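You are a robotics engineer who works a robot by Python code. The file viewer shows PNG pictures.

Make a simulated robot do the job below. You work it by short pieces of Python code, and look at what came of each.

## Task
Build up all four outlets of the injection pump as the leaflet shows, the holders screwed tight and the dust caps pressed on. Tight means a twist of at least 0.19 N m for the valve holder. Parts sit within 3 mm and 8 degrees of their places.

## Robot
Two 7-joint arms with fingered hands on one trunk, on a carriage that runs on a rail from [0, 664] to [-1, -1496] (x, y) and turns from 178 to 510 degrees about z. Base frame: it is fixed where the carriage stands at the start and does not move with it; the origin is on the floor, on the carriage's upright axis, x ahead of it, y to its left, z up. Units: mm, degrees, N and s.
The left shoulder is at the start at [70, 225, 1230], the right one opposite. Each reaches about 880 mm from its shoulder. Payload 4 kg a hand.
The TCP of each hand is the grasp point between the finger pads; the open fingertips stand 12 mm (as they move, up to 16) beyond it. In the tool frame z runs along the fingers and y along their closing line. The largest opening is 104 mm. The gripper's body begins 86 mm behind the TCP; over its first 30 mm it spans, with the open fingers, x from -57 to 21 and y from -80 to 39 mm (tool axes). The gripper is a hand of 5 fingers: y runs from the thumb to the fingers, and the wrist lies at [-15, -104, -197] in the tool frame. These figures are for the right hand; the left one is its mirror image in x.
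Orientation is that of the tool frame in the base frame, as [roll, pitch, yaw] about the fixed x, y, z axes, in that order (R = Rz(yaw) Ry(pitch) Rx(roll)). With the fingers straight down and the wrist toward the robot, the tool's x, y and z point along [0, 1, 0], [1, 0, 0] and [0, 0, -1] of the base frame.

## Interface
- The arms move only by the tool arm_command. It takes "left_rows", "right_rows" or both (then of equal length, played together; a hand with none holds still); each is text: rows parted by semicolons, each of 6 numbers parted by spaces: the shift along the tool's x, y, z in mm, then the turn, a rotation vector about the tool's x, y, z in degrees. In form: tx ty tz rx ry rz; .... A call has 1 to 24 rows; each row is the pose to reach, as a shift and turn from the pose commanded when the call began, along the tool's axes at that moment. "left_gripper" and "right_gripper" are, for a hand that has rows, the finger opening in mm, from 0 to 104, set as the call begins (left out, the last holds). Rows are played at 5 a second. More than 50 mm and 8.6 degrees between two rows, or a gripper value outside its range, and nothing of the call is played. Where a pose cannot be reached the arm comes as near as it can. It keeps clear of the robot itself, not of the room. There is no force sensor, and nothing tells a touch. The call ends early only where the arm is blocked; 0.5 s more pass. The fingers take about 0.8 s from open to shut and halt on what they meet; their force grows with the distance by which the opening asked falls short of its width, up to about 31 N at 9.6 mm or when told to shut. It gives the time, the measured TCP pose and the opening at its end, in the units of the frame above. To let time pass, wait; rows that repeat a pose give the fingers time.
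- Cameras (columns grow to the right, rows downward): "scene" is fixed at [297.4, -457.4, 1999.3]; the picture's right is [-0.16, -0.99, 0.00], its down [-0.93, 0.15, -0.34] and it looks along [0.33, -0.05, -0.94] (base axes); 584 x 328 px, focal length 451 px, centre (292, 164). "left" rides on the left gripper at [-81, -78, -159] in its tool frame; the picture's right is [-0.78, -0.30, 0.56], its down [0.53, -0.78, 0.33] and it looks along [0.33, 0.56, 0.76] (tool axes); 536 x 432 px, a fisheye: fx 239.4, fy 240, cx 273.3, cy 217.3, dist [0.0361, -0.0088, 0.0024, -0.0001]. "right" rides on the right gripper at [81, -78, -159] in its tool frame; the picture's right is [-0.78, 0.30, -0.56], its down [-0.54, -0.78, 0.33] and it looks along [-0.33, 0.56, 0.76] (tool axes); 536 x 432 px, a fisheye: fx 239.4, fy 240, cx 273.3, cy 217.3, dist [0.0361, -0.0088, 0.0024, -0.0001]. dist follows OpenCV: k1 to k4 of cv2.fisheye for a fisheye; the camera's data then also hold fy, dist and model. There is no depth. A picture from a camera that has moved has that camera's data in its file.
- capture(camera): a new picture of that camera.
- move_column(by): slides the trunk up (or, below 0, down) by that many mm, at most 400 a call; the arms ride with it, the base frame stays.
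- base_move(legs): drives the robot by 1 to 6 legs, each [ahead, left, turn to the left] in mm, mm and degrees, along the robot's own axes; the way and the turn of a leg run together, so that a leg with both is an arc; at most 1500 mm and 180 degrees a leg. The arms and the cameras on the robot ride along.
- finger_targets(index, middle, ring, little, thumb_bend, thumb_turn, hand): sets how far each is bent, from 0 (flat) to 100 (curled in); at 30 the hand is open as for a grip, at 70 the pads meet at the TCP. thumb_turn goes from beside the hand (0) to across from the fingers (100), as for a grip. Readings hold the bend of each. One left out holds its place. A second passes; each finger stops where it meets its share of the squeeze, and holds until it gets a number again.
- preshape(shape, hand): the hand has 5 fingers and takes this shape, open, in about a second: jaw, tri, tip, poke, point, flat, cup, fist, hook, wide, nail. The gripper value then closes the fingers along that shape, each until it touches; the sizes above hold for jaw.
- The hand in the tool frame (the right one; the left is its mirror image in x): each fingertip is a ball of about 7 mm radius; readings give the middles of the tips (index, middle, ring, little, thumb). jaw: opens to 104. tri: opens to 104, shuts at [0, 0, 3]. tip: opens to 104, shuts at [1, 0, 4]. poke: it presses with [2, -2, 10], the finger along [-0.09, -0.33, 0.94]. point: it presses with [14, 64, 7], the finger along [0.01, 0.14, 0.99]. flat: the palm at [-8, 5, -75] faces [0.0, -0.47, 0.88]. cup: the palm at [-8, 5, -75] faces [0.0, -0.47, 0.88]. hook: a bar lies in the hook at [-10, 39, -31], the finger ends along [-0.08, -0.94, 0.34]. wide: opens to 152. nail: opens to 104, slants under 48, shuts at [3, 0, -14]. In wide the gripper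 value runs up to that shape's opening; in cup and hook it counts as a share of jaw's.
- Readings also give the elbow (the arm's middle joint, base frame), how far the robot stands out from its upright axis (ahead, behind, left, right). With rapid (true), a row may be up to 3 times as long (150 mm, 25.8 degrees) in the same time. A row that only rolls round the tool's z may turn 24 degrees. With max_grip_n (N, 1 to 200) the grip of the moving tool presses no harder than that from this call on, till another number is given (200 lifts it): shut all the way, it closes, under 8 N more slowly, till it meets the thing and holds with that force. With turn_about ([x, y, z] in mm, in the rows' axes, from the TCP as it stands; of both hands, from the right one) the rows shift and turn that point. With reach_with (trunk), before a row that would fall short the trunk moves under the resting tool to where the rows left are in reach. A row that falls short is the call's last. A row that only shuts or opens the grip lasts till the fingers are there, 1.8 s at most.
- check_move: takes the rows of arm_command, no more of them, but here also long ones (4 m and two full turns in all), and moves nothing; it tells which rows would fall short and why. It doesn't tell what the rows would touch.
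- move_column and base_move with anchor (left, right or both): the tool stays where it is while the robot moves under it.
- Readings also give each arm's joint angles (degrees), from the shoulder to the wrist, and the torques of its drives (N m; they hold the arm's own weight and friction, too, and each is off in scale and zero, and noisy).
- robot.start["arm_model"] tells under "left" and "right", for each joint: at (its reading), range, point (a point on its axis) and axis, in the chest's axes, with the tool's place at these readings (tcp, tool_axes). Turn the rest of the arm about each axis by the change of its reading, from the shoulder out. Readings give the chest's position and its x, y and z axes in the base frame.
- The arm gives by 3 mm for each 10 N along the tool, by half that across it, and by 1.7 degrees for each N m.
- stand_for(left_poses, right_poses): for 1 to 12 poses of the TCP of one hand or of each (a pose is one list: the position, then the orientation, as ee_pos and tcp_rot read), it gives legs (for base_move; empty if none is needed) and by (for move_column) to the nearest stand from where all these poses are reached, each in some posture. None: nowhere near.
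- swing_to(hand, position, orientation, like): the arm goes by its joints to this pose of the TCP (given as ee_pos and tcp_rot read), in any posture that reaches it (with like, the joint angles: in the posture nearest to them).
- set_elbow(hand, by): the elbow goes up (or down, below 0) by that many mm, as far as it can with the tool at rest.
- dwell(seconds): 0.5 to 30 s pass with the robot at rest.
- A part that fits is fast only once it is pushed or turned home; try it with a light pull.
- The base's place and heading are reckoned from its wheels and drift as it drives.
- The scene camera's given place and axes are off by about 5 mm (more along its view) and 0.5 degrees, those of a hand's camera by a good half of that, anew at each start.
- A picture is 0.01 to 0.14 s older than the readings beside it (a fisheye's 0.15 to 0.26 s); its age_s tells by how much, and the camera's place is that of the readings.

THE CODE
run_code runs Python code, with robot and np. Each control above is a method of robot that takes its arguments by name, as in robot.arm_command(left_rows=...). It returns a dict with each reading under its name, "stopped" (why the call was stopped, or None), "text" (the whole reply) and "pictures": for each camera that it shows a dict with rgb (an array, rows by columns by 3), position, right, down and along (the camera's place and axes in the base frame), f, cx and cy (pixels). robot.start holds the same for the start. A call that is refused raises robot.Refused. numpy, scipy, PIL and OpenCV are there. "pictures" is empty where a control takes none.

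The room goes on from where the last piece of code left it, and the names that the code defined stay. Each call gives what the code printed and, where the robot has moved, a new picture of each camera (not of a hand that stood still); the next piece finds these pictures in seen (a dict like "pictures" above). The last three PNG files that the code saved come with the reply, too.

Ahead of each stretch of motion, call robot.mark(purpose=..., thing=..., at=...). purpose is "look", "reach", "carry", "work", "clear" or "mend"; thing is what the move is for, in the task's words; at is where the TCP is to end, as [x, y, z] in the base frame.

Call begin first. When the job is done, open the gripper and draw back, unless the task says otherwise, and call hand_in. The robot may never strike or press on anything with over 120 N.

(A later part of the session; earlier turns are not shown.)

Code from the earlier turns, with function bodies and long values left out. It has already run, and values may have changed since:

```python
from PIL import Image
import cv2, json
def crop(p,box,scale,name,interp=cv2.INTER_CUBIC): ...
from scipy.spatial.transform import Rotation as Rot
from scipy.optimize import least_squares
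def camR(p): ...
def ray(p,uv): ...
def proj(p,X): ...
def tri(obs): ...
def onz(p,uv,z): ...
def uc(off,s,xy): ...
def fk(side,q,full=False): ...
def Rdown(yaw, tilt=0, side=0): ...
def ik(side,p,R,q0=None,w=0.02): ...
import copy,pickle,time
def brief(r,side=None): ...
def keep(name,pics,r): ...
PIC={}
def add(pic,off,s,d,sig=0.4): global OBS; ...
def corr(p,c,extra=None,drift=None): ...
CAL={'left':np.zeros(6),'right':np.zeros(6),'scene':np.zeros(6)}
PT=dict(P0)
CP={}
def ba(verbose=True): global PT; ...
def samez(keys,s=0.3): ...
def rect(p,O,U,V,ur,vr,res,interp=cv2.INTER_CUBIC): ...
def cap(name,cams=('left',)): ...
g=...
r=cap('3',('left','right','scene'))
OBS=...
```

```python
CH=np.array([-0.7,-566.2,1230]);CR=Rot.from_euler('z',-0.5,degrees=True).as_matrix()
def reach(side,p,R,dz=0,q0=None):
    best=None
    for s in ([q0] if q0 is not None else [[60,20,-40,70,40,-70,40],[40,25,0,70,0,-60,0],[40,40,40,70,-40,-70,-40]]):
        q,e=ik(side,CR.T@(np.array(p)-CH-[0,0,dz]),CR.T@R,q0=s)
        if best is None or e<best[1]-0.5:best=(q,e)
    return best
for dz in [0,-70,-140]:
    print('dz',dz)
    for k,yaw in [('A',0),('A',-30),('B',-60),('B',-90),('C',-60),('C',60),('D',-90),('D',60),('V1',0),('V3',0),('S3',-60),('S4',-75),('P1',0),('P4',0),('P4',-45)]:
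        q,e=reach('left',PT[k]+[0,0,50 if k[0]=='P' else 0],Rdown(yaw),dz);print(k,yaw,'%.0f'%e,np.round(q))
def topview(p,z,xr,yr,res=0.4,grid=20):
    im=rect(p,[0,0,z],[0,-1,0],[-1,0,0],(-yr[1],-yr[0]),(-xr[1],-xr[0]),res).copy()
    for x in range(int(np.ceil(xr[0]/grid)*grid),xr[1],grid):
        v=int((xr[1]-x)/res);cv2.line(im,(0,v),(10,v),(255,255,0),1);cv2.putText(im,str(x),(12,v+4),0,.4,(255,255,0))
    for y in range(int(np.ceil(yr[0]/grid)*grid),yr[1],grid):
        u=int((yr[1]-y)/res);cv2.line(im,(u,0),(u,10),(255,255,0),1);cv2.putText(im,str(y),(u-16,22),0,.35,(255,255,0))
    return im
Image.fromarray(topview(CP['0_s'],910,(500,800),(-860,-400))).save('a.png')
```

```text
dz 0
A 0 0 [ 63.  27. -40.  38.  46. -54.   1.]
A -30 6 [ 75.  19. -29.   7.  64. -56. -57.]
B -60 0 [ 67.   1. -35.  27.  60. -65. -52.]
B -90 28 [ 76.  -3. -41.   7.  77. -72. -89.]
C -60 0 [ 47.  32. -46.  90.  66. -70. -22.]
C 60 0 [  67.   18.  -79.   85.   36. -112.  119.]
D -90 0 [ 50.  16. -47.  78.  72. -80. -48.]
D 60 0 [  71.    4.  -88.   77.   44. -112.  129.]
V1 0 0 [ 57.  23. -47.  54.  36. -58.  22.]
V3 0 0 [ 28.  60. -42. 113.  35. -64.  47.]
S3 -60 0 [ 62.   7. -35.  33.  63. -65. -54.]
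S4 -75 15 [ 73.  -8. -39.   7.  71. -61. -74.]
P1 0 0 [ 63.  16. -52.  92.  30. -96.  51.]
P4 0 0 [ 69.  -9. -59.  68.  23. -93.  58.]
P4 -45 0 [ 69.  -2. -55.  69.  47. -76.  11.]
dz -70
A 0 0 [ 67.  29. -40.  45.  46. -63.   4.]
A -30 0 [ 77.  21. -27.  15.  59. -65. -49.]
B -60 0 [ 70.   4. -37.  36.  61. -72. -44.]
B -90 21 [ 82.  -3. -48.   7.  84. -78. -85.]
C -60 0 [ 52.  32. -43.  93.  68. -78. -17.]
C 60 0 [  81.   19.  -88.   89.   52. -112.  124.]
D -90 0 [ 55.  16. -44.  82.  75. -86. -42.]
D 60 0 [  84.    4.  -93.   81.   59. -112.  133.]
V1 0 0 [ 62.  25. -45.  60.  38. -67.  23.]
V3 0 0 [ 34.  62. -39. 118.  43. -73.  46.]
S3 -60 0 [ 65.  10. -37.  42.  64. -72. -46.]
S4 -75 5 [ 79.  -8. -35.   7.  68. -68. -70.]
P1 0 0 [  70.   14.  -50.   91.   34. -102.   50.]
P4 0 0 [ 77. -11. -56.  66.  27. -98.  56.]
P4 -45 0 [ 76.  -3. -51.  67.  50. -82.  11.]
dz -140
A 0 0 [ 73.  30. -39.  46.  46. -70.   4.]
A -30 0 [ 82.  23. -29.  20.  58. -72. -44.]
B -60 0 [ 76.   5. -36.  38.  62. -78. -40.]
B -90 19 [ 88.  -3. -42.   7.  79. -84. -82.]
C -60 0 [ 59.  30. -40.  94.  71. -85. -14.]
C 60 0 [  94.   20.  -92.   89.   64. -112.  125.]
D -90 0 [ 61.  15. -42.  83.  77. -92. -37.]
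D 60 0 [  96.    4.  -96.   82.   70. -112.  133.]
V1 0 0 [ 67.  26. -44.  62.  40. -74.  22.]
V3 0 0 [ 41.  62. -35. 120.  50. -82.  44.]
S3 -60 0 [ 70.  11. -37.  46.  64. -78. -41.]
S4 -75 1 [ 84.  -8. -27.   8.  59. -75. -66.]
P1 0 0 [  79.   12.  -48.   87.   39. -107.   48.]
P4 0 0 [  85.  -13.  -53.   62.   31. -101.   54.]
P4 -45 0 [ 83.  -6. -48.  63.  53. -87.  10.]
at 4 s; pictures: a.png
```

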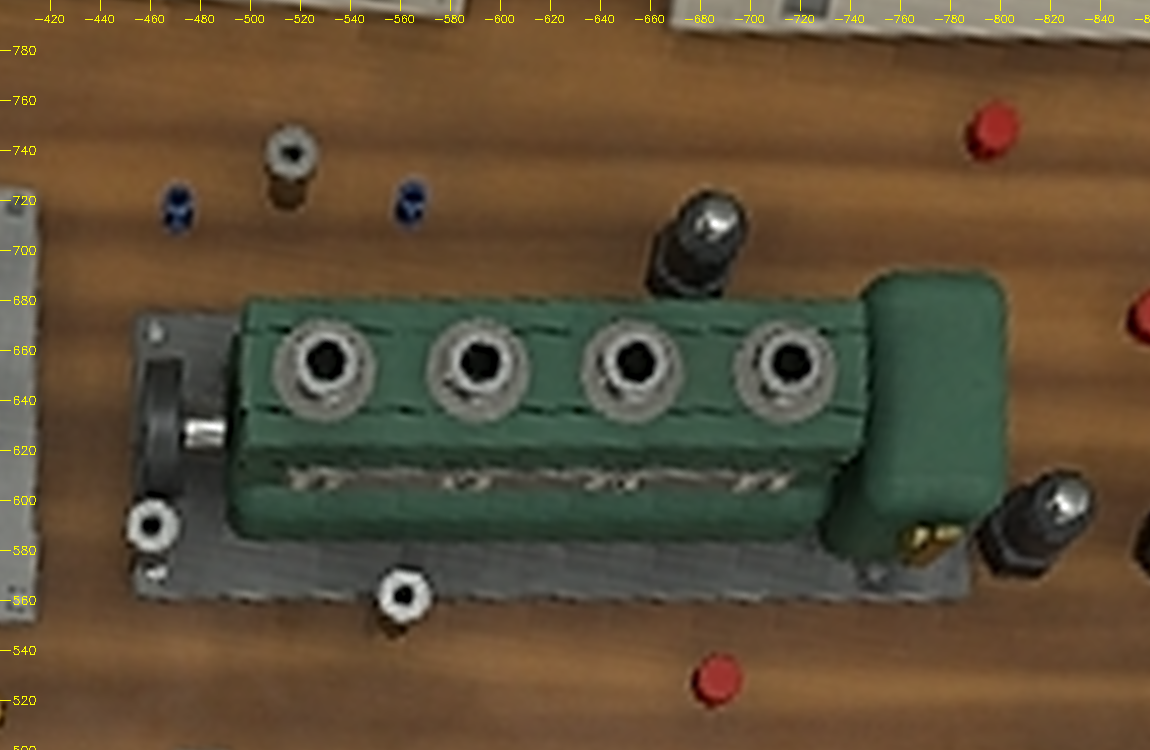

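```python
from scipy.spatial.transform import Slerp
def rpyR(a):return Rot.from_euler('xyz',a,degrees=True).as_matrix()
CMD={'left':(np.array([510.2,-666.4,1193.0]),rpyR([180,0,89.5])),'right':(np.array([359.9,-1034.9,1209.7]),rpyR([180,0,89.4]))}
LAST={};HIST=[]
def plan(side,wps,v=40,w=7.5,blend=25,vend=None):
    # wps: list of (pos,R or None[,speed]); returns poses, one a row, corners rounded, eased at both ends
    p0,R0=CMD[side];Ps=[p0];Rs=[R0];Vs=[]
    for a in wps:
        Ps.append(np.array(a[0],float));Rs.append(Rs[-1] if a[1] is None else a[1]);Vs.append(a[2] if len(a)>2 else v)
    n=len(Vs);u=np.linspace(0,n,400*n+1);Ps=np.array(Ps)
    def lin(u):return np.stack([np.interp(u,np.arange(n+1),Ps[:,i]) for i in range(3)],-1)
    X=lin(u);Ls=np.linalg.norm(np.diff(Ps,axis=0),axis=1)+1e-9
    for i in range(1,n):
        a=min(blend/Ls[i-1],.45);b=min(blend/Ls[i],.45);m=(u>=i-a)&(u<=i+b)
        t=np.where(u[m]<i,.5*(u[m]-i+a)/a,.5+.5*(u[m]-i)/b)[:,None]
        X[m]=(1-t)**2*lin(i-a)+2*t*(1-t)*Ps[i]+t**2*lin(i+b)
    sl=Slerp(np.arange(n+1),Rot.from_matrix(Rs));RR=sl(u)
    vv=np.array(Vs)[np.minimum(u[:-1].astype(int),n-1)]
    c=np.maximum(np.linalg.norm(np.diff(X,axis=0),axis=1)/vv,np.degrees((RR[1:]*RR[:-1].inv()).magnitude())/w)+1e-9
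    s=np.concatenate([[0],np.cumsum(c)]);T=s[-1]
    N=max(1,int(np.ceil(T+(1 if T>2 else 0)-1e-3)))
    st=np.ones(N)
    if N>2:st[0]=st[-1]=.5
    ss=np.cumsum(st)/st.sum()*T;uu=np.clip(np.interp(ss,s,u),0,n)
    return [(np.array([np.interp(a,u,X[:,i]) for i in range(3)]),sl(a).as_matrix()) for a in uu]
def rows(side,poses):
    p0,R0=CMD[side]
    return '; '.join(' '.join('%.3f'%x for x in np.concatenate([R0.T@(p-p0),np.degrees(Rot.from_matrix(R0.T@R).as_rotvec())])) for p,R in poses)
def err(r,side):
    p,R=CMD[side]
    return np.array(r[side+'_ee_pos'])-p,np.degrees(Rot.from_matrix(rpyR(r[side+'_tcp_rot'])@R.T).as_rotvec())
def play(side,poses,grip=None,quiet=False,**kw):
    global LAST
    for i in range(0,len(poses),24):
        ch=poses[i:i+24];a={side+'_rows':rows(side,ch)}
        if grip is not None and i==0:a[side+'_gripper']=grip
        r=robot.arm_command(**a,**kw);CMD[side]=ch[-1];LAST=r
        if r['stopped'] or 'short' in r['text']:print('!!',r['text']);break
    e=err(r,side);HIST.append((side,CMD[side],r))
    if not quiet:print('t',r['time'],side,'cmd',CMD[side][0],'err',e[0],e[1],'w',r[side+'_gripper_width'],'chest z',r['chest position'][2])
    return r
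def go(side,wps,grip=None,v=40,w=7.5,blend=25,**kw):
    return play(side,plan(side,wps,v,w,blend),grip,**kw)
def chk(side,wps):
    ps=plan(side,wps);ps=ps[-1::-max(1,int(np.ceil(len(ps)/24)))][::-1]
    print(robot.check_move(**{side+'_rows':rows(side,ps)})['text'])
def snap(name,cams=('left',),wait=0.4):
    time.sleep(wait)
    for c in cams:
        r=robot.capture(camera=c);keep(name,r['pictures'],LAST)
        k=name+'_'+c[0];CP[k]=corr(PIC[k],CAL[c])
        if c!='scene':PIC[k]['cmd']=CMD[c]
chk('left',[([660,-420,1050],Rdown(0)),([780,-208,940],None),([780,-208,893],None)])
r=go('left',[([660,-420,1050],Rdown(0))],grip=38)
print(r['text'],r['pictures'].keys())
snap('4')
```

```text
every row is in reach
left fingertips at the last pose, as now bent (base frame): [[838.0, -209.0, 891.0], [777.0, -200.0, 940.0], [773.0, -184.0, 946.0], [771.0, -172.0, 950.0], [721.0, -209.0, 892.0]]
t 7.1 left cmd [ 660. -420. 1050.] err [ 0.4 -0.9 -0.1] [ 0.   0.  -0.1] w 38.0 chest z 1224.3
time: 7.1
left_ee_pos: [660.4, -420.9, 1049.9]
left_tcp_rot: [-180.0, 0.0, 89.9]
left_gripper_width: 38.0
left_shape: tip
left_bend: [55.0, 93.0, 95.0, 96.0, 56.0, 100.0]
left_fingertips: [[0.3, 26.1, 4.0], [8.8, -3.0, -46.7], [24.2, -7.0, -55.2], [37.1, -7.6, -62.5], [0.9, -26.8, 3.3]]
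left_joint angles: [82.2, 35.9, -74.7, 91.6, 53.9, -79.0, 54.8]
left_joint torques: [18.04, -0.83, 8.59, -0.31, -0.51, 0.52, 0.09]
left_elbow: [358.2, -162.7, 1190.2]
right_ee_pos: [360.0, -1035.4, 1209.7]
right_tcp_rot: [179.9, 0.1, 89.4]
right_gripper_width: 103.7
right_shape: jaw
right_bend: [30.0, 30.0, 30.0, 30.0, 30.0, 97.0]
right_fingertips: [[5.7, 57.3, 2.5], [-11.1, 59.0, 4.4], [-28.3, 59.0, 0.3], [-42.5, 57.0, -19.2], [-0.2, -59.4, 2.2]]
right_joint angles: [-1.6, 75.2, 53.4, 119.5, 86.4, -107.5, 18.2]
right_joint torques: [4.37, 13.95, 5.17, -0.37, -0.17, 0.71, 0.05]
right_elbow: [79.0, -1122.9, 1152.4]
left joints allow a turn about the tool's z of: [120.0, -120.0]
trunk travel left (down, up): [-725.0, 215.0]
robot x, y, heading: [-0.6, -560.6, -0.7]
stands out: [710.0, 228.0, 1451.0, 1151.0]
chest position: [0.5, -566.3, 1224.3]
chest axes: [[1.0, -0.0087, 0.0], [0.0087, 1.0, 0.0001], [0.0, -0.0001, 1.0]] dict_keys([])
at 7 s; pictures: scene, left
```

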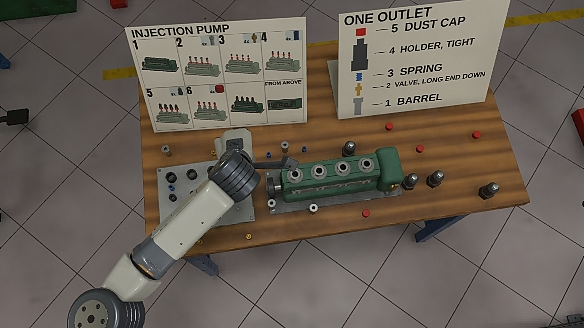

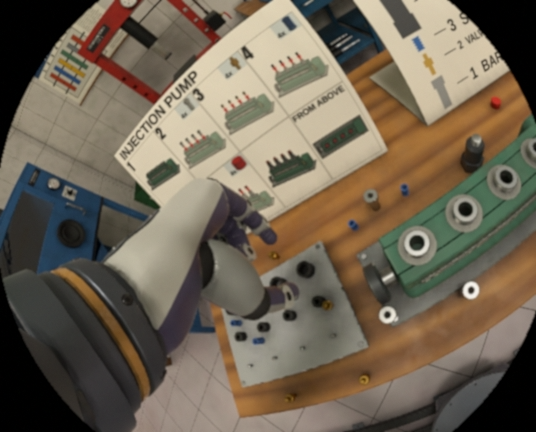

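```python
def show(k,box,s,name,pts=None,lab=True):
    p=CP[k];x0,y0,x1,y1=box
    c=cv2.resize(np.ascontiguousarray(p['rgb'][y0:y1,x0:x1]),None,fx=s,fy=s,interpolation=cv2.INTER_CUBIC)
    for n,X in (pts or {}).items():
        X=np.asarray(X)
        uv=(proj(p,X)-[x0,y0]+.5)*s-.5
        if X.ndim==1:
            if 0<uv[0]<c.shape[1] and 0<uv[1]<c.shape[0]:
                cv2.circle(c,tuple(int(round(a)) for a in uv),2,(0,255,0),-1)
                if lab:cv2.putText(c,n,(int(uv[0])+14,int(uv[1])-14),0,.45,(0,255,255))
        else:
            cv2.polylines(c,[np.round(uv*16).astype(np.int32)],False,(0,255,0),1,cv2.LINE_AA,4)
    if name:Image.fromarray(c).save(name)
    return c
show('4_l',(340,90,536,340),6,'a.png',PT)
show('4_l',(210,190,400,420),6,'b.png',PT)
print(PIC['4_l']['position'])
```

```text
[ 581.1 -502.5 1210.2]
at 7 s; pictures: a.png, b.png
```

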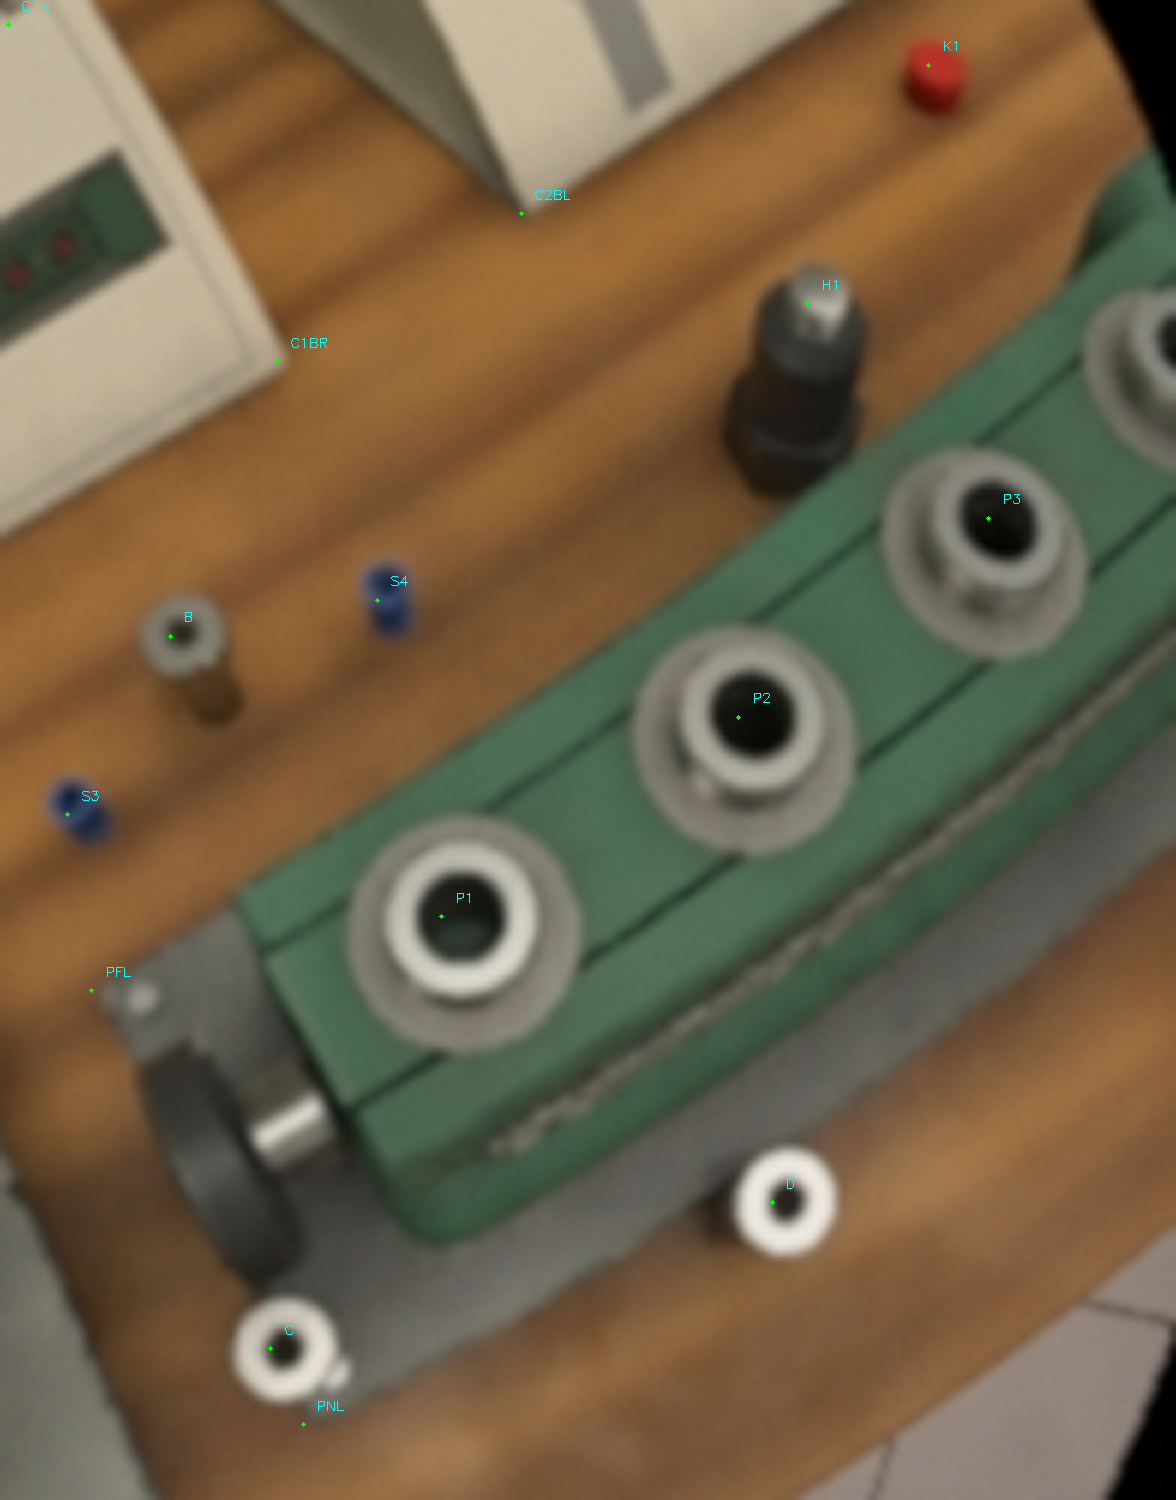

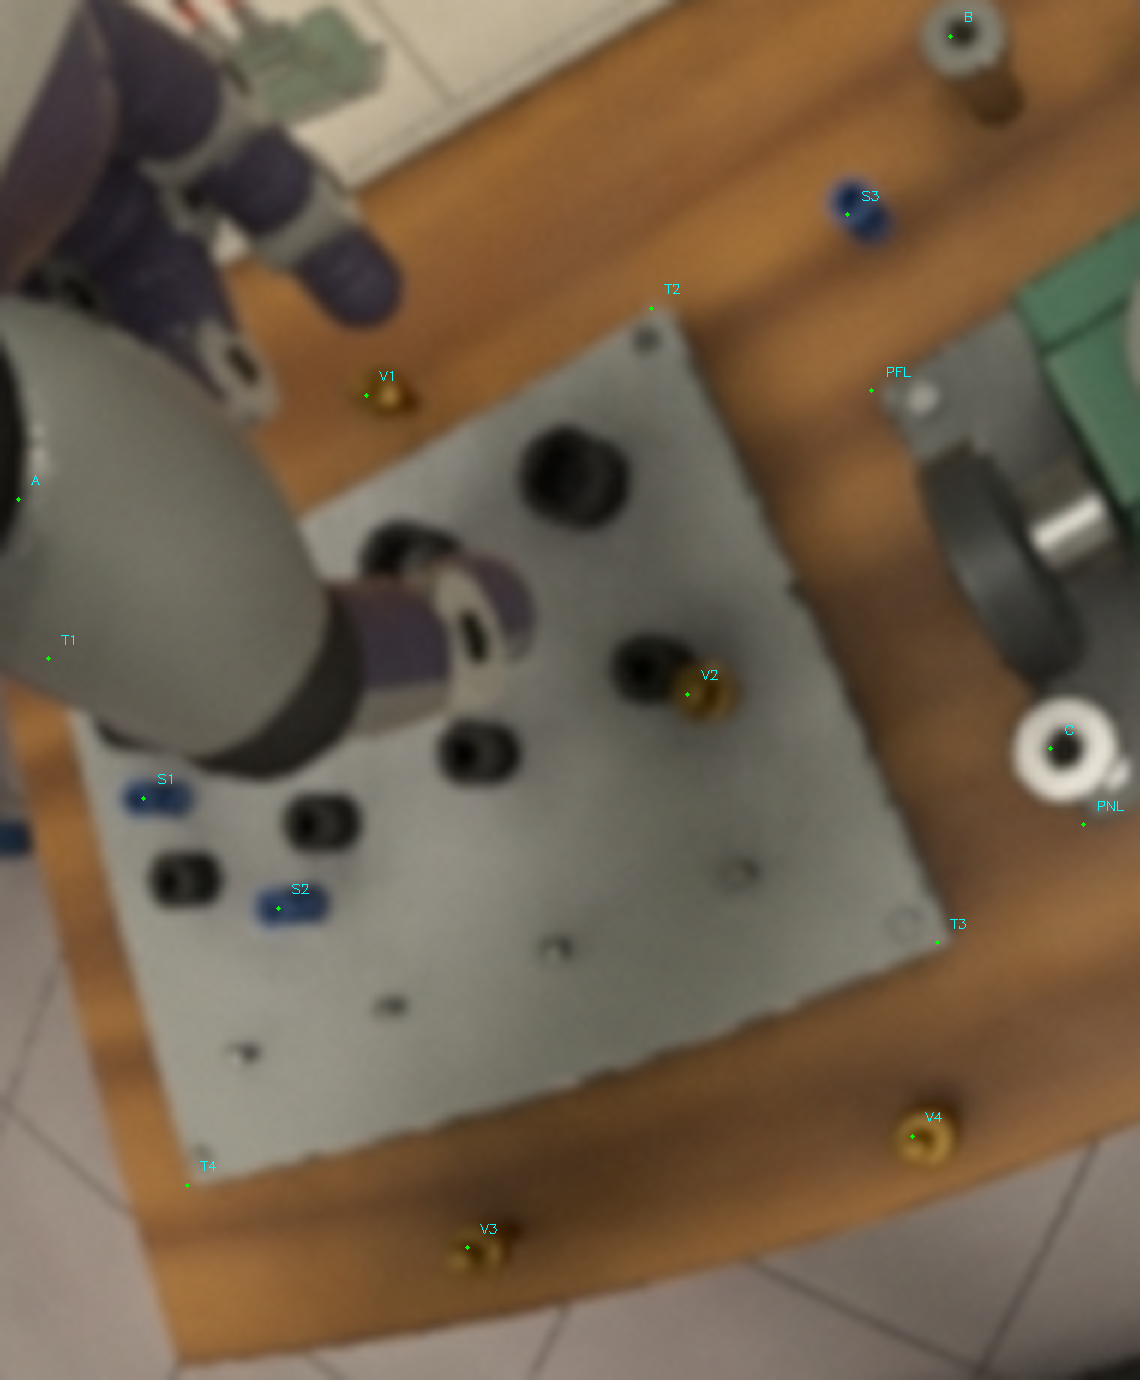

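```python
from scipy.ndimage import map_coordinates,gaussian_filter1d
def chan(p,mode='g'):
    im=p['rgb'].astype(float)
    if mode=='g':return im.mean(2)
    if mode=='red':return im[...,0]-1.6*im[...,1]
    if mode=='blue':return im[...,2]-im[...,0]
    if mode=='b':return im[...,2]
    if mode=='green':return im[...,1]-im[...,0]
    if mode=='gold':return (im[...,0]+im[...,1])/2-im[...,2]
def samp(p,im,X):
    m=proj(p,X);return map_coordinates(im,[m[...,1],m[...,0]],order=3,mode='nearest')
def circ(k,X,r,pol,dr=2.5,mode='g',ang=(0,360),fixr=False,it=3,ret=False):
    p=CP[k];im=chan(p,mode);X=np.array(X,float);th=np.radians(np.arange(ang[0],ang[1],6.))
    D=np.stack([np.cos(th),np.sin(th),0*th],-1);r0=r
    for j in range(it):
        rr=np.arange(max(.2,r-dr),r+dr,.08);v=samp(p,im,X+rr[None,:,None]*D[:,None,:])
        gr=pol*gaussian_filter1d(v,3,axis=1,order=1,mode='nearest');i=gr.argmax(1);w=gr.max(1);ok=(i>1)&(i<len(rr)-2)&(w>0.3*np.percentile(w,80))
        E=X[:2]+rr[i][:,None]*D[:,:2]
        if ok.sum()<6:return X,np.nan,np.nan,0
        s=least_squares(lambda a:np.append(np.linalg.norm(E[ok]-a[:2],axis=1)-a[2],(a[2]-r0)*(30 if fixr else 1e-3)),[X[0],X[1],r],loss='cauchy',f_scale=.25)
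        X[:2]=s.x[:2];r=s.x[2];dr=max(1.5,dr*.7)
    return X,r,float(np.median(np.abs(s.fun[:-1]))),int(ok.sum())
def addX(k,n,X,sig=.2):
    global OBS
    OBS=[o for o in OBS if not(o[0]==k and o[1]==n)]+[(k,n,proj(CP[k],X),sig)]
def ring(X,r,n=48,ax=None):
    th=np.linspace(0,2*np.pi,n+1);c=np.stack([np.cos(th),np.sin(th),0*th],-1)*r
    if ax is not None:c=c@ax.T
    return np.asarray(X)+c
add('4_l',(340,90),6,dict(P1=(461,918),P2=(753,714),P3=(998,521),B=(182,633),C=(285,1349),D=(786,1201),K1=(937,64),C2BL=(530,214),C1BR=(288,365),S3=(80,812),S4=(389,600)))
add('4_l',(210,190),6,dict(T2=(667,304),T3=(953,940),T4=(194,1188),V2=(703,690),V4=(926,1138),S1=(158,798),S2=(292,905),V1=(386,394),V3=(480,1250)),.5)
ba(0)
for k in ['4_l','3_l','3_r','0_l','0_r','0_s']:
    for n in ['P1','P2','P3','P4']:
        if any(o[0]==k and o[1]==n for o in OBS):
            X,r_,e,c=circ(k,PT[n],7.5,1,3);print(k,n,X-PT[n],'%.2f %.2f %d'%(r_,e,c))
            if k in('4_l','3_l','0_s'):addX(k,n,X,.15 if k=='4_l' else .25)
for n in 'BCD':
    X,r_,e,c=circ('4_l',PT[n],3.7,1,2);print(n,X-PT[n],'%.2f %.2f %d'%(r_,e,c));addX('4_l',n,X,.2)
    X,r_,e,c=circ('4_l',PT[n],10,-1,2,'b');print(n,X-PT[n],'%.2f %.2f %d'%(r_,e,c))
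print(circ('4_l',PT['P1'],12,-1,2),circ('4_l',PT['P2'],12,-1,2))
ba(2)
```

```text
4_l P1 [-0.1  -0.08  0.  ] 7.09 0.07 60
4_l P2 [0.12 0.04 0.  ] 7.01 0.06 60
4_l P3 [-0.01  0.23  0.  ] 6.97 0.09 60
3_l P1 [-0.05 -0.5   0.  ] 6.52 0.19 60
3_l P2 [ 0.16 -0.    0.  ] 6.73 0.16 60
3_l P3 [-0.02 -0.54  0.  ] 6.50 0.10 60
3_l P4 [ 0.18 -0.05  0.  ] 6.59 0.19 60
3_r P1 [-0.68 -0.12  0.  ] 6.69 0.15 60
3_r P2 [-0.3  -0.07  0.  ] 7.08 0.22 60
3_r P3 [-0.28 -0.46  0.  ] 6.89 0.21 60
3_r P4 [-0.93 -0.44  0.  ] 6.99 0.23 60
0_l P1 [-0.31  0.48  0.  ] 6.01 0.17 60
0_l P2 [-0.    0.16  0.  ] 6.15 0.22 48
0_r P1 [-1.49 -0.93  0.  ] 6.96 0.27 60
0_s P1 [-0.16 -0.29  0.  ] 7.46 0.17 60
0_s P2 [-0.1  -0.25  0.  ] 7.40 0.15 60
0_s P3 [-0.17 -0.46  0.  ] 7.39 0.16 60
0_s P4 [-0.37 -0.14  0.  ] 7.25 0.11 60
B [ 0.58 -0.13  0.  ] 3.42 0.11 60
B [0.05 0.11 0.  ] 10.10 0.18 60
C [0.07 0.19 0.  ] 3.69 0.06 60
C [0.09 0.19 0.  ] 10.18 0.09 60
D [-0.13 -0.24  0.  ] 3.63 0.07 60
D [-0.1  -0.03  0.  ] 10.23 0.10 60
(array([ 630.44, -527.8 ,  983.23]), np.float64(11.765129893982023), 0.05584581608131156, 60) (array([ 630.3 , -585.  ,  983.23]), np.float64(11.646591895094202), 0.09014684029798481, 56)
left [ 0.13  0.55 -0.9   0.04  0.39  0.13] +- [1.64 1.59 2.13 0.14 0.14 0.15]
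right [ 0.16 -0.23  0.18  0.4   0.08 -0.04] +- [1.62 1.63 2.1  0.18 0.15 0.14]
scene [-0.09 -2.27  7.15 -0.11  0.52 -0.1 ] +- [2.78 3.23 2.95 0.19 0.13 0.18]
drift [ 0.79 -1.39 -0.05]
0_l rms 0.18 [-0.26 -0.18 -0.05 -0.03  0.06  0.01] []
0_r rms 0.23 [ 0.23  0.17  0.06  0.06 -0.02 -0.02] []
0_s rms 0.18 [-0. -0.  0.  0. -0.  0.] []
3_l rms 0.26 [ 0.01 -0.14 -0.46 -0.03  0.   -0.04] [('PNR', [1.0, -0.2])]
3_r rms 0.33 [-0.2  -0.17 -0.05 -0.05 -0.02  0.04] []
4_l rms 0.23 [ 0.16  0.33  0.52  0.03 -0.04  0.01] []
A [ 777.84 -211.81  900.84] [2.9  2.75 2.69]
B [ 741.22 -519.98  900.83] [2.53 2.01 2.69]
C [ 589.24 -463.44  908.76] [2.19 1.99 2.74]
D [ 563.12 -565.01  900.85] [2.14 1.84 2.69]
V1 [ 758.64 -331.15  874.1 ] [3.37 2.74 4.2 ]
V2 [ 639.07 -389.88  885.03] [2.71 2.43 3.79]
V3 [ 526.69 -274.08  874.88] [2.6  2.67 4.04]
V4 [ 521.58 -395.56  875.96] [2.46 2.35 3.97]
S1 [ 678.37 -215.07  877.02] [3.2  3.02 4.43]
S2 [ 632.58 -252.51  877.1 ] [2.94 2.83 4.25]
S3 [ 731.01 -474.46  868.69] [3.41 2.37 4.99]
S4 [ 732.56 -570.49  869.37] [3.17 2.31 4.55]
T1 [ 740.08 -177.49  865.79] [2.9  2.81 2.88]
T2 [ 739.59 -416.39  865.83] [2.69 2.25 2.88]
T3 [ 561.4  -415.95  865.75] [2.27 2.12 2.87]
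T4 [ 561.48 -177.79  865.81] [2.5  2.69 2.88]
PNL [ 571.55 -456.66  862.63] [2.31 2.08 2.92]
PFL [ 689.13 -457.12  862.35] [2.61 2.22 2.99]
P1 [ 630.68 -527.9   982.92] [2.12 1.86 2.41]
P2 [ 630.51 -585.29  982.93] [2.11 1.8  2.41]
C1BR [ 813.1  -592.88  861.98] [2.78 2.07 3.01]
C2BL [ 806.98 -679.58  862.59] [2.76 2.02 2.98]
C1BL [ 846.11 -176.66  862.59] [3.26 3.05 3.15]
H1 [ 706.8  -686.01  920.67] [2.6  1.93 2.87]
H2 [ 596.14 -825.07  920.68] [2.34 1.78 2.87]
H3 [ 593.03 -891.94  920.66] [2.39 1.84 2.87]
H4 [  540.39 -1019.83   920.7 ] [2.39 2.08 2.87]
K1 [ 763.55 -812.72  870.57] [2.72 1.98 2.89]
K2 [ 686.99 -879.17  870.55] [2.61 1.95 2.9 ]
K3 [  701.9  -1041.84   870.57] [2.83 2.27 2.9 ]
K4 [ 536.13 -697.85  870.57] [2.18 1.82 2.89]
C2BR [  798.93 -1098.12   862.86] [3.26 2.63 3.14]
PNR [ 571.4  -802.13  862.25] [2.37 1.85 2.98]
C2TL [ 956.93 -681.96 1122.7 ] [3.36 2.2  3.  ]
C1K [ 995.02 -609.22  866.42] [8.23 3.52 6.89]
P3 [ 630.39 -642.83  982.9 ] [2.11 1.78 2.41]
P4 [ 630.53 -700.85  982.92] [2.16 1.75 2.41]
at 7 s; pictures: none, as the robot has not moved
```

```python
def pinch(r,side):
    f=np.array(r[side+'_fingertips']);return (f[0]+f[4])/2
def tcp_for(X,R,off):return np.asarray(X)-R@np.asarray(off)
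OFFL=np.array([0.6,-0.3,3.7])
R=Rdown(0);g=tcp_for(PT['A']-[0,0,5.5],R,OFFL)
r=go('left',[(g+[-15,-25,70],R),(g+[0,0,28],R,20)])
snap('5');print(PIC['5_l']['position']-r['left_ee_pos'])
def tipsW(r,side,pose=None):
    p,R=pose or (np.array(r[side+'_ee_pos']),rpyR(r[side+'_tcp_rot']));return p+np.array(r[side+'_fingertips'])@R.T
def ball(k,X,r=7):
    d=X-CP[k]['position'];d/=np.linalg.norm(d);a=np.cross(d,[0,0,1]);a/=np.linalg.norm(a);return ring(X,r,ax=np.array([a,np.cross(d,a),d]).T)
t=tipsW(r,'left')
show('5_l',(220,200,370,350),7,'a.png',dict(PT,i=ball('5_l',t[0]),t=ball('5_l',t[4]),a=ring(PT['A'],10.2)))
show('5_l',(260,150,536,432),4,'b.png',PT)
```

```text
t 9.6 left cmd [ 778.14 -212.41  927.04] err [-0.84 -1.99  0.46] [ 0.   0.1 -0.1] w 38.0 chest z 1223.5
[-76.7 -81.6 159.6]
at 10 s; pictures: scene, left, a.png, b.png
```

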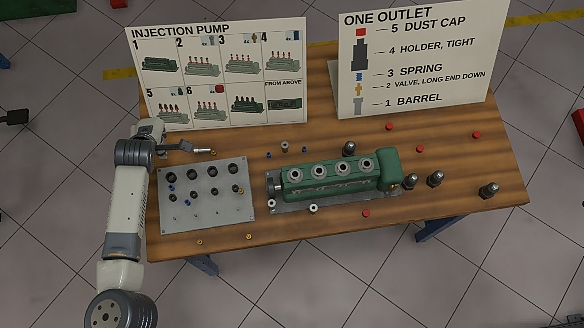

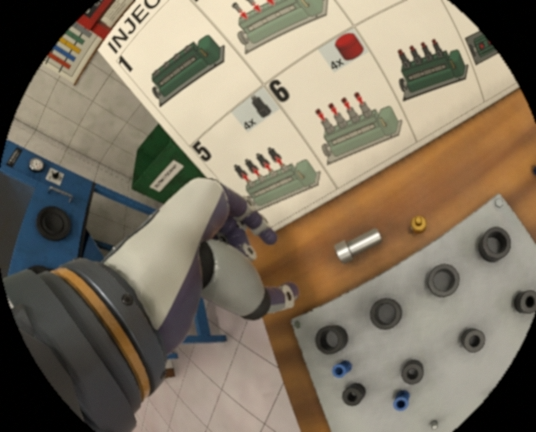

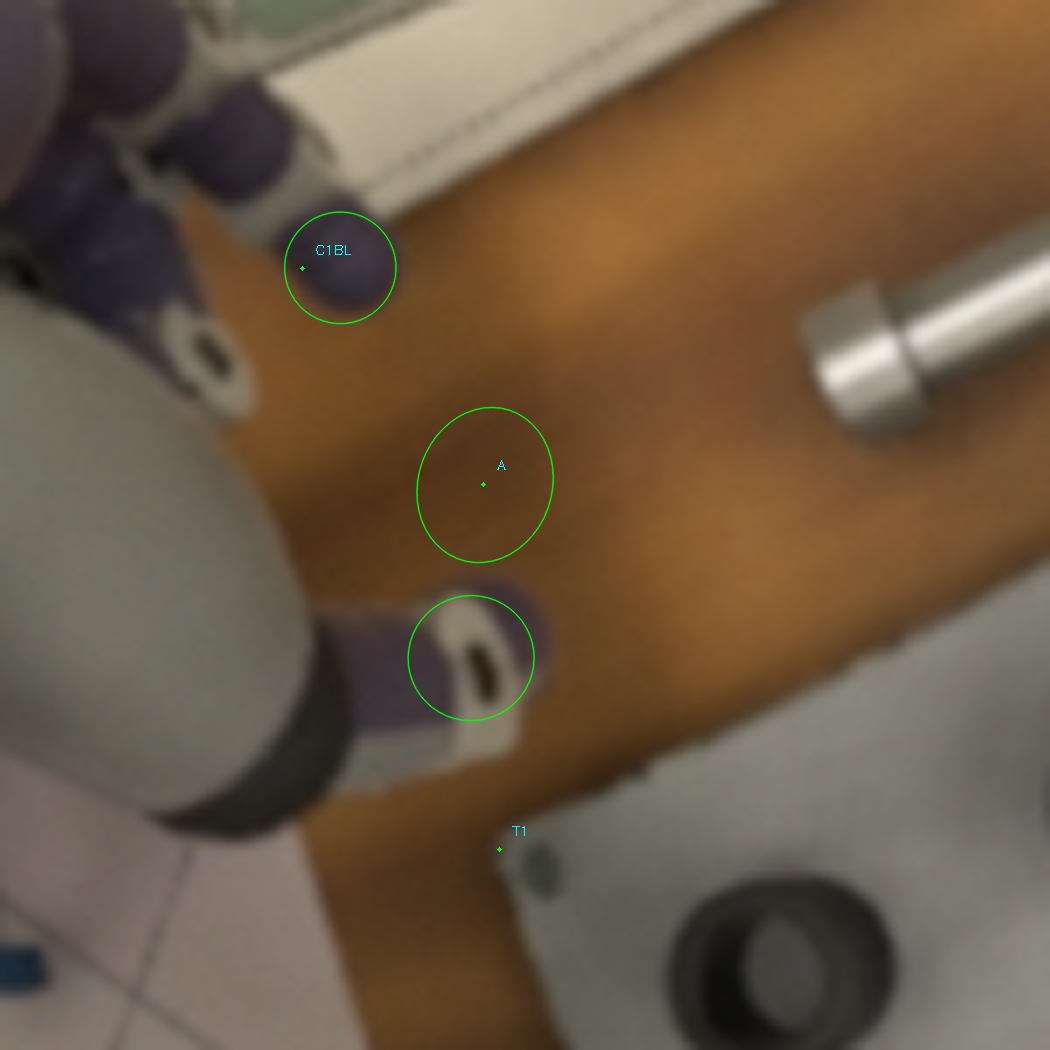

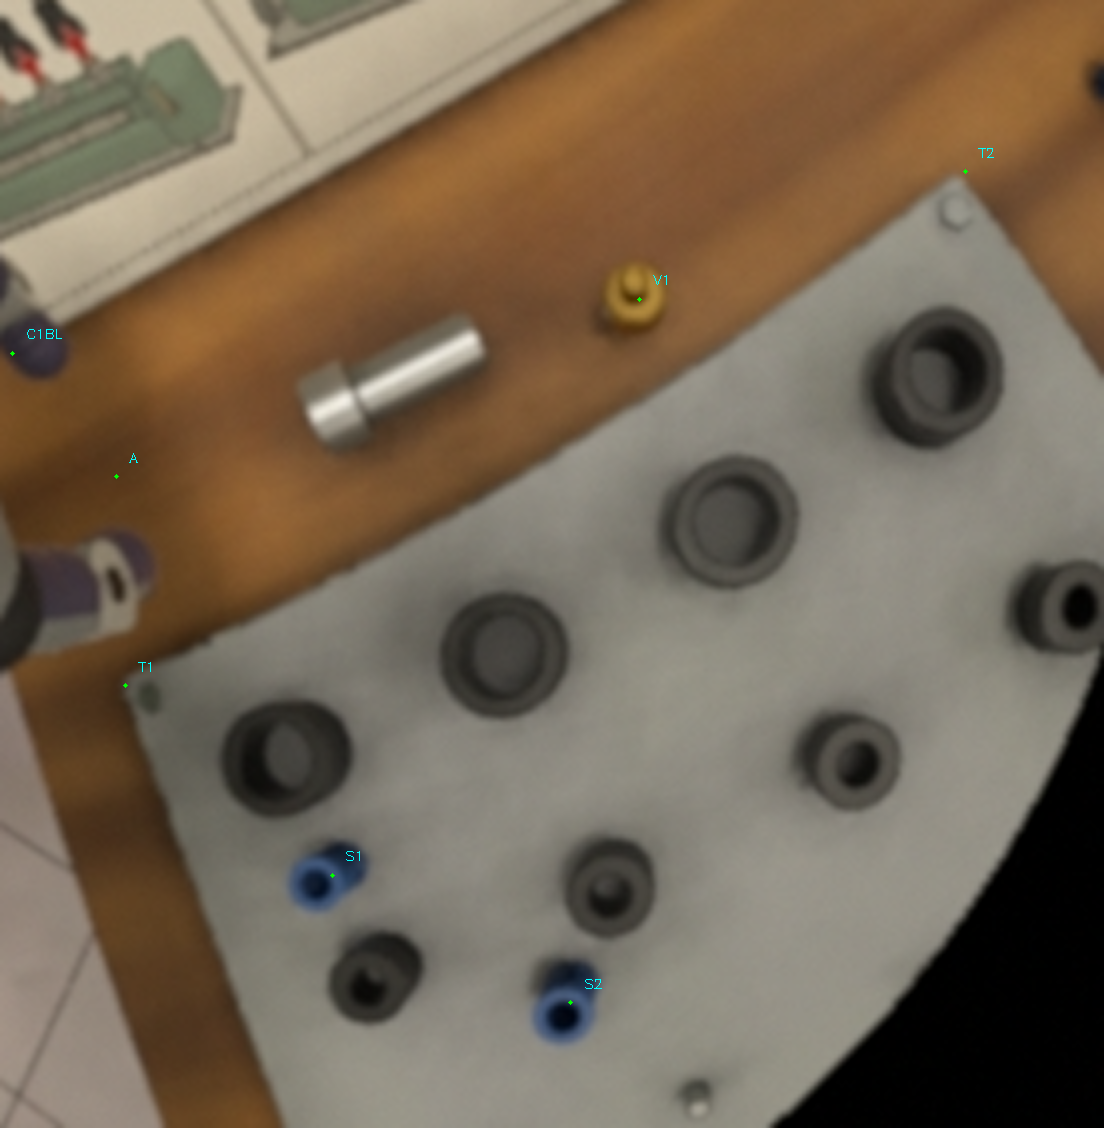

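```python
sv=CMD['left'];CMD['left']=HIST[-2][1]
for p,_ in plan('left',[(g+[-15,-25,70],R),(g+[0,0,28],R,20)]):print(p)
CMD['left']=sv
print(LAST['text'])
snap('5',('scene',))
a=[cv2.resize(PIC[k]['rgb'][110:200,130:260],None,fx=6,fy=6,interpolation=cv2.INTER_CUBIC) for k in ['3_s','5_s']]
Image.fromarray(np.hstack(a)).save('a.png')
show('5_l',(320,200,440,280),10,'b.png')
```

```text
[ 668.3  -405.32 1043.49]
[ 684.89 -375.95 1030.47]
[ 701.48 -346.58 1017.44]
[ 718.07 -317.21 1004.42]
[ 734.66 -287.84  991.4 ]
[ 751.25 -258.47  978.38]
[ 764.17 -235.87  962.92]
[ 770.19 -225.68  949.32]
[ 775.49 -216.84  934.47]
[ 778.14 -212.41  927.04]
time: 9.6
left_ee_pos: [777.3, -214.4, 927.5]
left_tcp_rot: [-179.9, 0.0, 89.9]
left_gripper_width: 38.0
left_shape: tip
left_bend: [55.0, 93.0, 95.0, 96.0, 56.0, 100.0]
left_fingertips: [[0.3, 26.1, 4.0], [8.8, -3.0, -46.7], [24.2, -7.0, -55.2], [37.1, -7.6, -62.5], [0.9, -26.8, 3.3]]
left_joint angles: [73.6, 34.0, -70.6, 44.1, 66.8, -50.7, 11.1]
left_joint torques: [20.36, 1.24, 6.19, 1.66, -0.04, 0.81, 0.09]
left_elbow: [353.1, -168.9, 1147.7]
right_ee_pos: [359.9, -1035.3, 1209.8]
right_tcp_rot: [179.9, 0.1, 89.4]
right_gripper_width: 103.7
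right_shape: jaw
right_bend: [30.0, 30.0, 30.0, 30.0, 30.0, 97.0]
right_fingertips: [[5.7, 57.3, 2.5], [-11.1, 59.0, 4.4], [-28.3, 59.0, 0.3], [-42.5, 57.0, -19.2], [-0.2, -59.4, 2.2]]
right_joint angles: [-1.6, 75.4, 53.4, 119.4, 86.5, -107.5, 18.3]
right_joint torques: [4.39, 13.38, 5.06, -0.48, -0.18, 0.68, 0.04]
right_elbow: [79.0, -1122.9, 1152.4]
left joints allow a turn about the tool's z of: [20.0, -60.0]
trunk travel left (down, up): [-719.0, 221.0]
robot x, y, heading: [-0.6, -560.6, -0.7]
stands out: [826.0, 228.0, 1451.0, 1151.0]
chest position: [-0.6, -567.0, 1223.5]
chest axes: [[1.0, -0.0087, 0.0], [0.0087, 1.0, 0.0], [0.0, 0.0, 1.0]]
at 10 s; pictures: a.png, b.png
```

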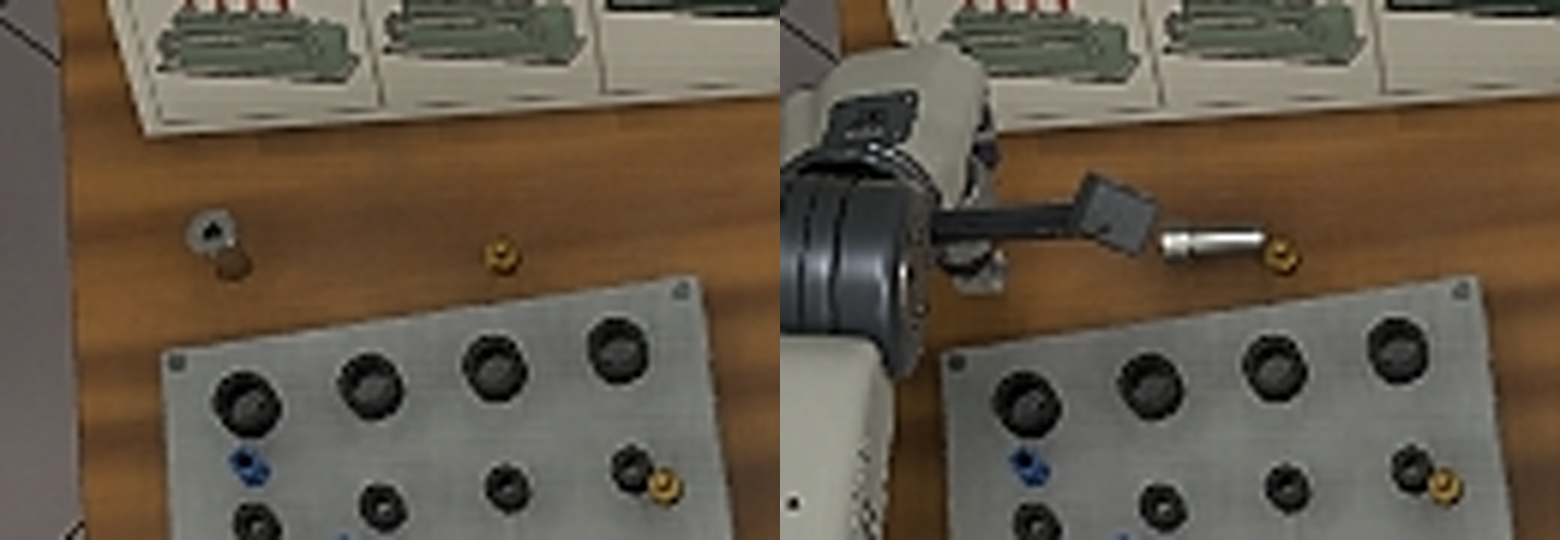

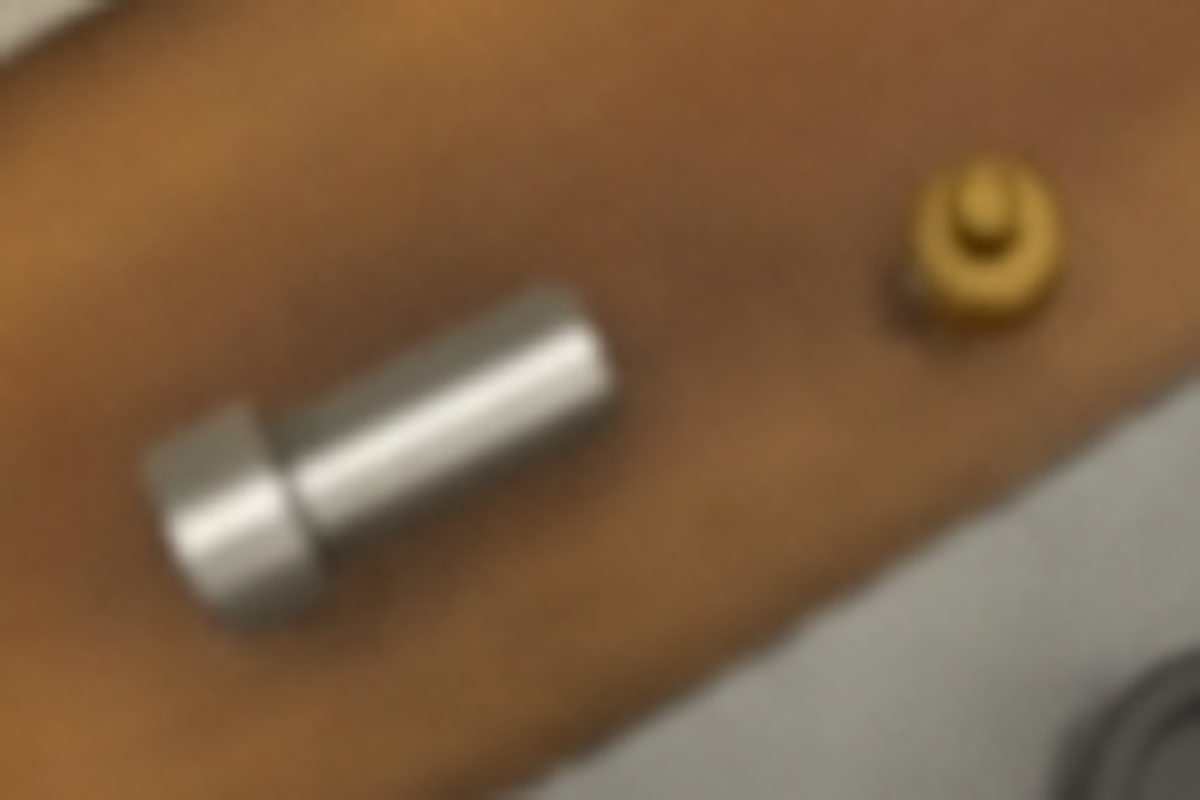

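```python
EX={};DRIFT=np.zeros(3);SD={}
PSIG=np.array([.7,.7,.7,.08,.08,.08])
def ba(verbose=1,its=6):
    global DRIFT
    cnt={}
    for o in OBS:cnt[o[1]]=cnt.get(o[1],0)+1
    names=[k for k in cnt if cnt[k]>1]
    for k in names:
        if k not in PT:PT[k]=tri([(CP[o[0]],o[2]) for o in OBS if o[1]==k])[0]
    ni={k:i for i,k in enumerate(names)};by={}
    for o in OBS:
        if o[1] in ni:by.setdefault(o[0],[]).append(o)
    by={p:(np.array([ni[o[1]] for o in v]),np.array([o[2] for o in v]),np.array([o[3] for o in v])) for p,v in by.items()}
    pics=list(by);n0=21+6*len(pics);co={'left':0,'right':6,'scene':12}
    x=np.concatenate([CAL['left'],CAL['right'],CAL['scene'],DRIFT]+[EX.get(p,np.zeros(6)) for p in pics]+[PT[k] for k in names]).astype(float)
    pr=np.concatenate([[2,2,3,.3,.3,.3]*2,[5,5,10,.5,.5,.5],[4,6,.4]]+[PSIG]*len(pics)+[np.full(3*len(names),1e9)])
    def cam(p,a):return corr(PIC[p],a[:6],None if PIC[p]['cam']=='scene' else a[6:12],a[12:15] if p.startswith('0_') else None)
    for it in range(its):
        H=np.diag(1/pr**2+1e-6);b=-x/pr**2;X=x[n0:].reshape(-1,3);rep={}
        for j,p in enumerate(pics):
            i,uv,sg=by[p];c=co[PIC[p]['cam']];ix=np.r_[c:c+6,21+6*j:27+6*j,18:21];a=x[ix];cp=cam(p,a);CP[p]=cp
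            u0=proj(cp,X[i]);e=u0-uv;rep[p]=e
            w=1/sg/np.sqrt(1+((e/sg[:,None])**2).sum(1)/6)
            J=np.zeros((len(i),2,15+3*len(i)))
            for m in range(15):
                a2=a.copy();a2[m]+=1e-3;J[:,:,m]=(proj(cam(p,a2),X[i])-u0)/1e-3
            for m in range(3):
                d=(proj(cp,X[i]+np.eye(3)[m]*1e-3)-u0)/1e-3;J[np.arange(len(i)),:,15+3*np.arange(len(i))+m]=d
            J=(J*w[:,None,None]).reshape(2*len(i),-1);ee=(e*w[:,None]).ravel()
            al=np.concatenate([ix,(n0+3*i[:,None]+np.arange(3)).ravel()]);H[np.ix_(al,al)]+=J.T@J;b[al]-=J.T@ee
        for keys,s in SAMEZ:
            ii=np.array([n0+3*ni[k]+2 for k in keys if k in ni])
            if len(ii)>1:
                M=(np.eye(len(ii))-1/len(ii))/s**2;H[np.ix_(ii,ii)]+=M;b[ii]-=M@x[ii]
        dx=np.linalg.solve(H,b);x+=dx
        if np.abs(dx).max()<.01:break
    for k,c in co.items():CAL[k]=x[c:c+6].copy()
    DRIFT=x[18:21].copy();X=x[n0:].reshape(-1,3)
    for k,i in ni.items():PT[k]=X[i].copy()
    for j,p in enumerate(pics):
        EX[p]=x[21+6*j:27+6*j].copy();CP[p]=cam(p,np.concatenate([CAL[PIC[p]['cam']],EX[p],DRIFT]))
    for p in PIC:
        if p not in by:CP[p]=corr(PIC[p],CAL[PIC[p]['cam']])
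    if verbose:
        sd=np.sqrt(np.diag(np.linalg.inv(H)))
        for k,c in co.items():print(k,CAL[k],'+-',sd[c:c+6])
        for p in pics[-6:] if verbose==1 else pics:print(p,len(rep[p]),'med %.2f'%np.median(np.linalg.norm(rep[p],axis=1)),EX[p],[(names[a],np.round(e,1).tolist()) for a,e,s in zip(by[p][0],rep[p],by[p][2]) if np.abs(e).max()>3*s and names[a][0]!='c'])
        for k,i in ni.items():SD[k]=sd[n0+3*i:n0+3*i+3]
SAMEZ=[(['P1','P2','P3','P4'],.1),(['T1','T2','T3','T4'],.3),(['K1','K2','K3','K4'],.3),(['H1','H2','H3','H4'],.3),(['A','B','D'],.1),(['PNL','PFL','PNR'],.7),(['C1BL','C1BR','C2BL','C2BR'],1)]
def cardframe(a,b):
    U=PT[b]-PT[a];U[2]=0;L=np.linalg.norm(U);U/=L;N=np.cross([0,0,1],U);V=-(N*.5+np.array([0,0,.866]));return PT[a]-V*300,U,V,L
CARD={'1':cardframe('C1BL','C1BR'),'2':cardframe('C2BL','C2BR')}
ims=[]
for c,ks in [('1',['0_s','4_l','0_l']),('2',['0_s','3_l','3_r'])]:
    O,U,V,L=CARD[c];ims.append(np.hstack([rect(CP[k],O,U,V,(0,420),(0,300),1) for k in ks]))
Image.fromarray(np.vstack(ims)).save('a.png')
```

```text
at 10 s; pictures: a.png
```

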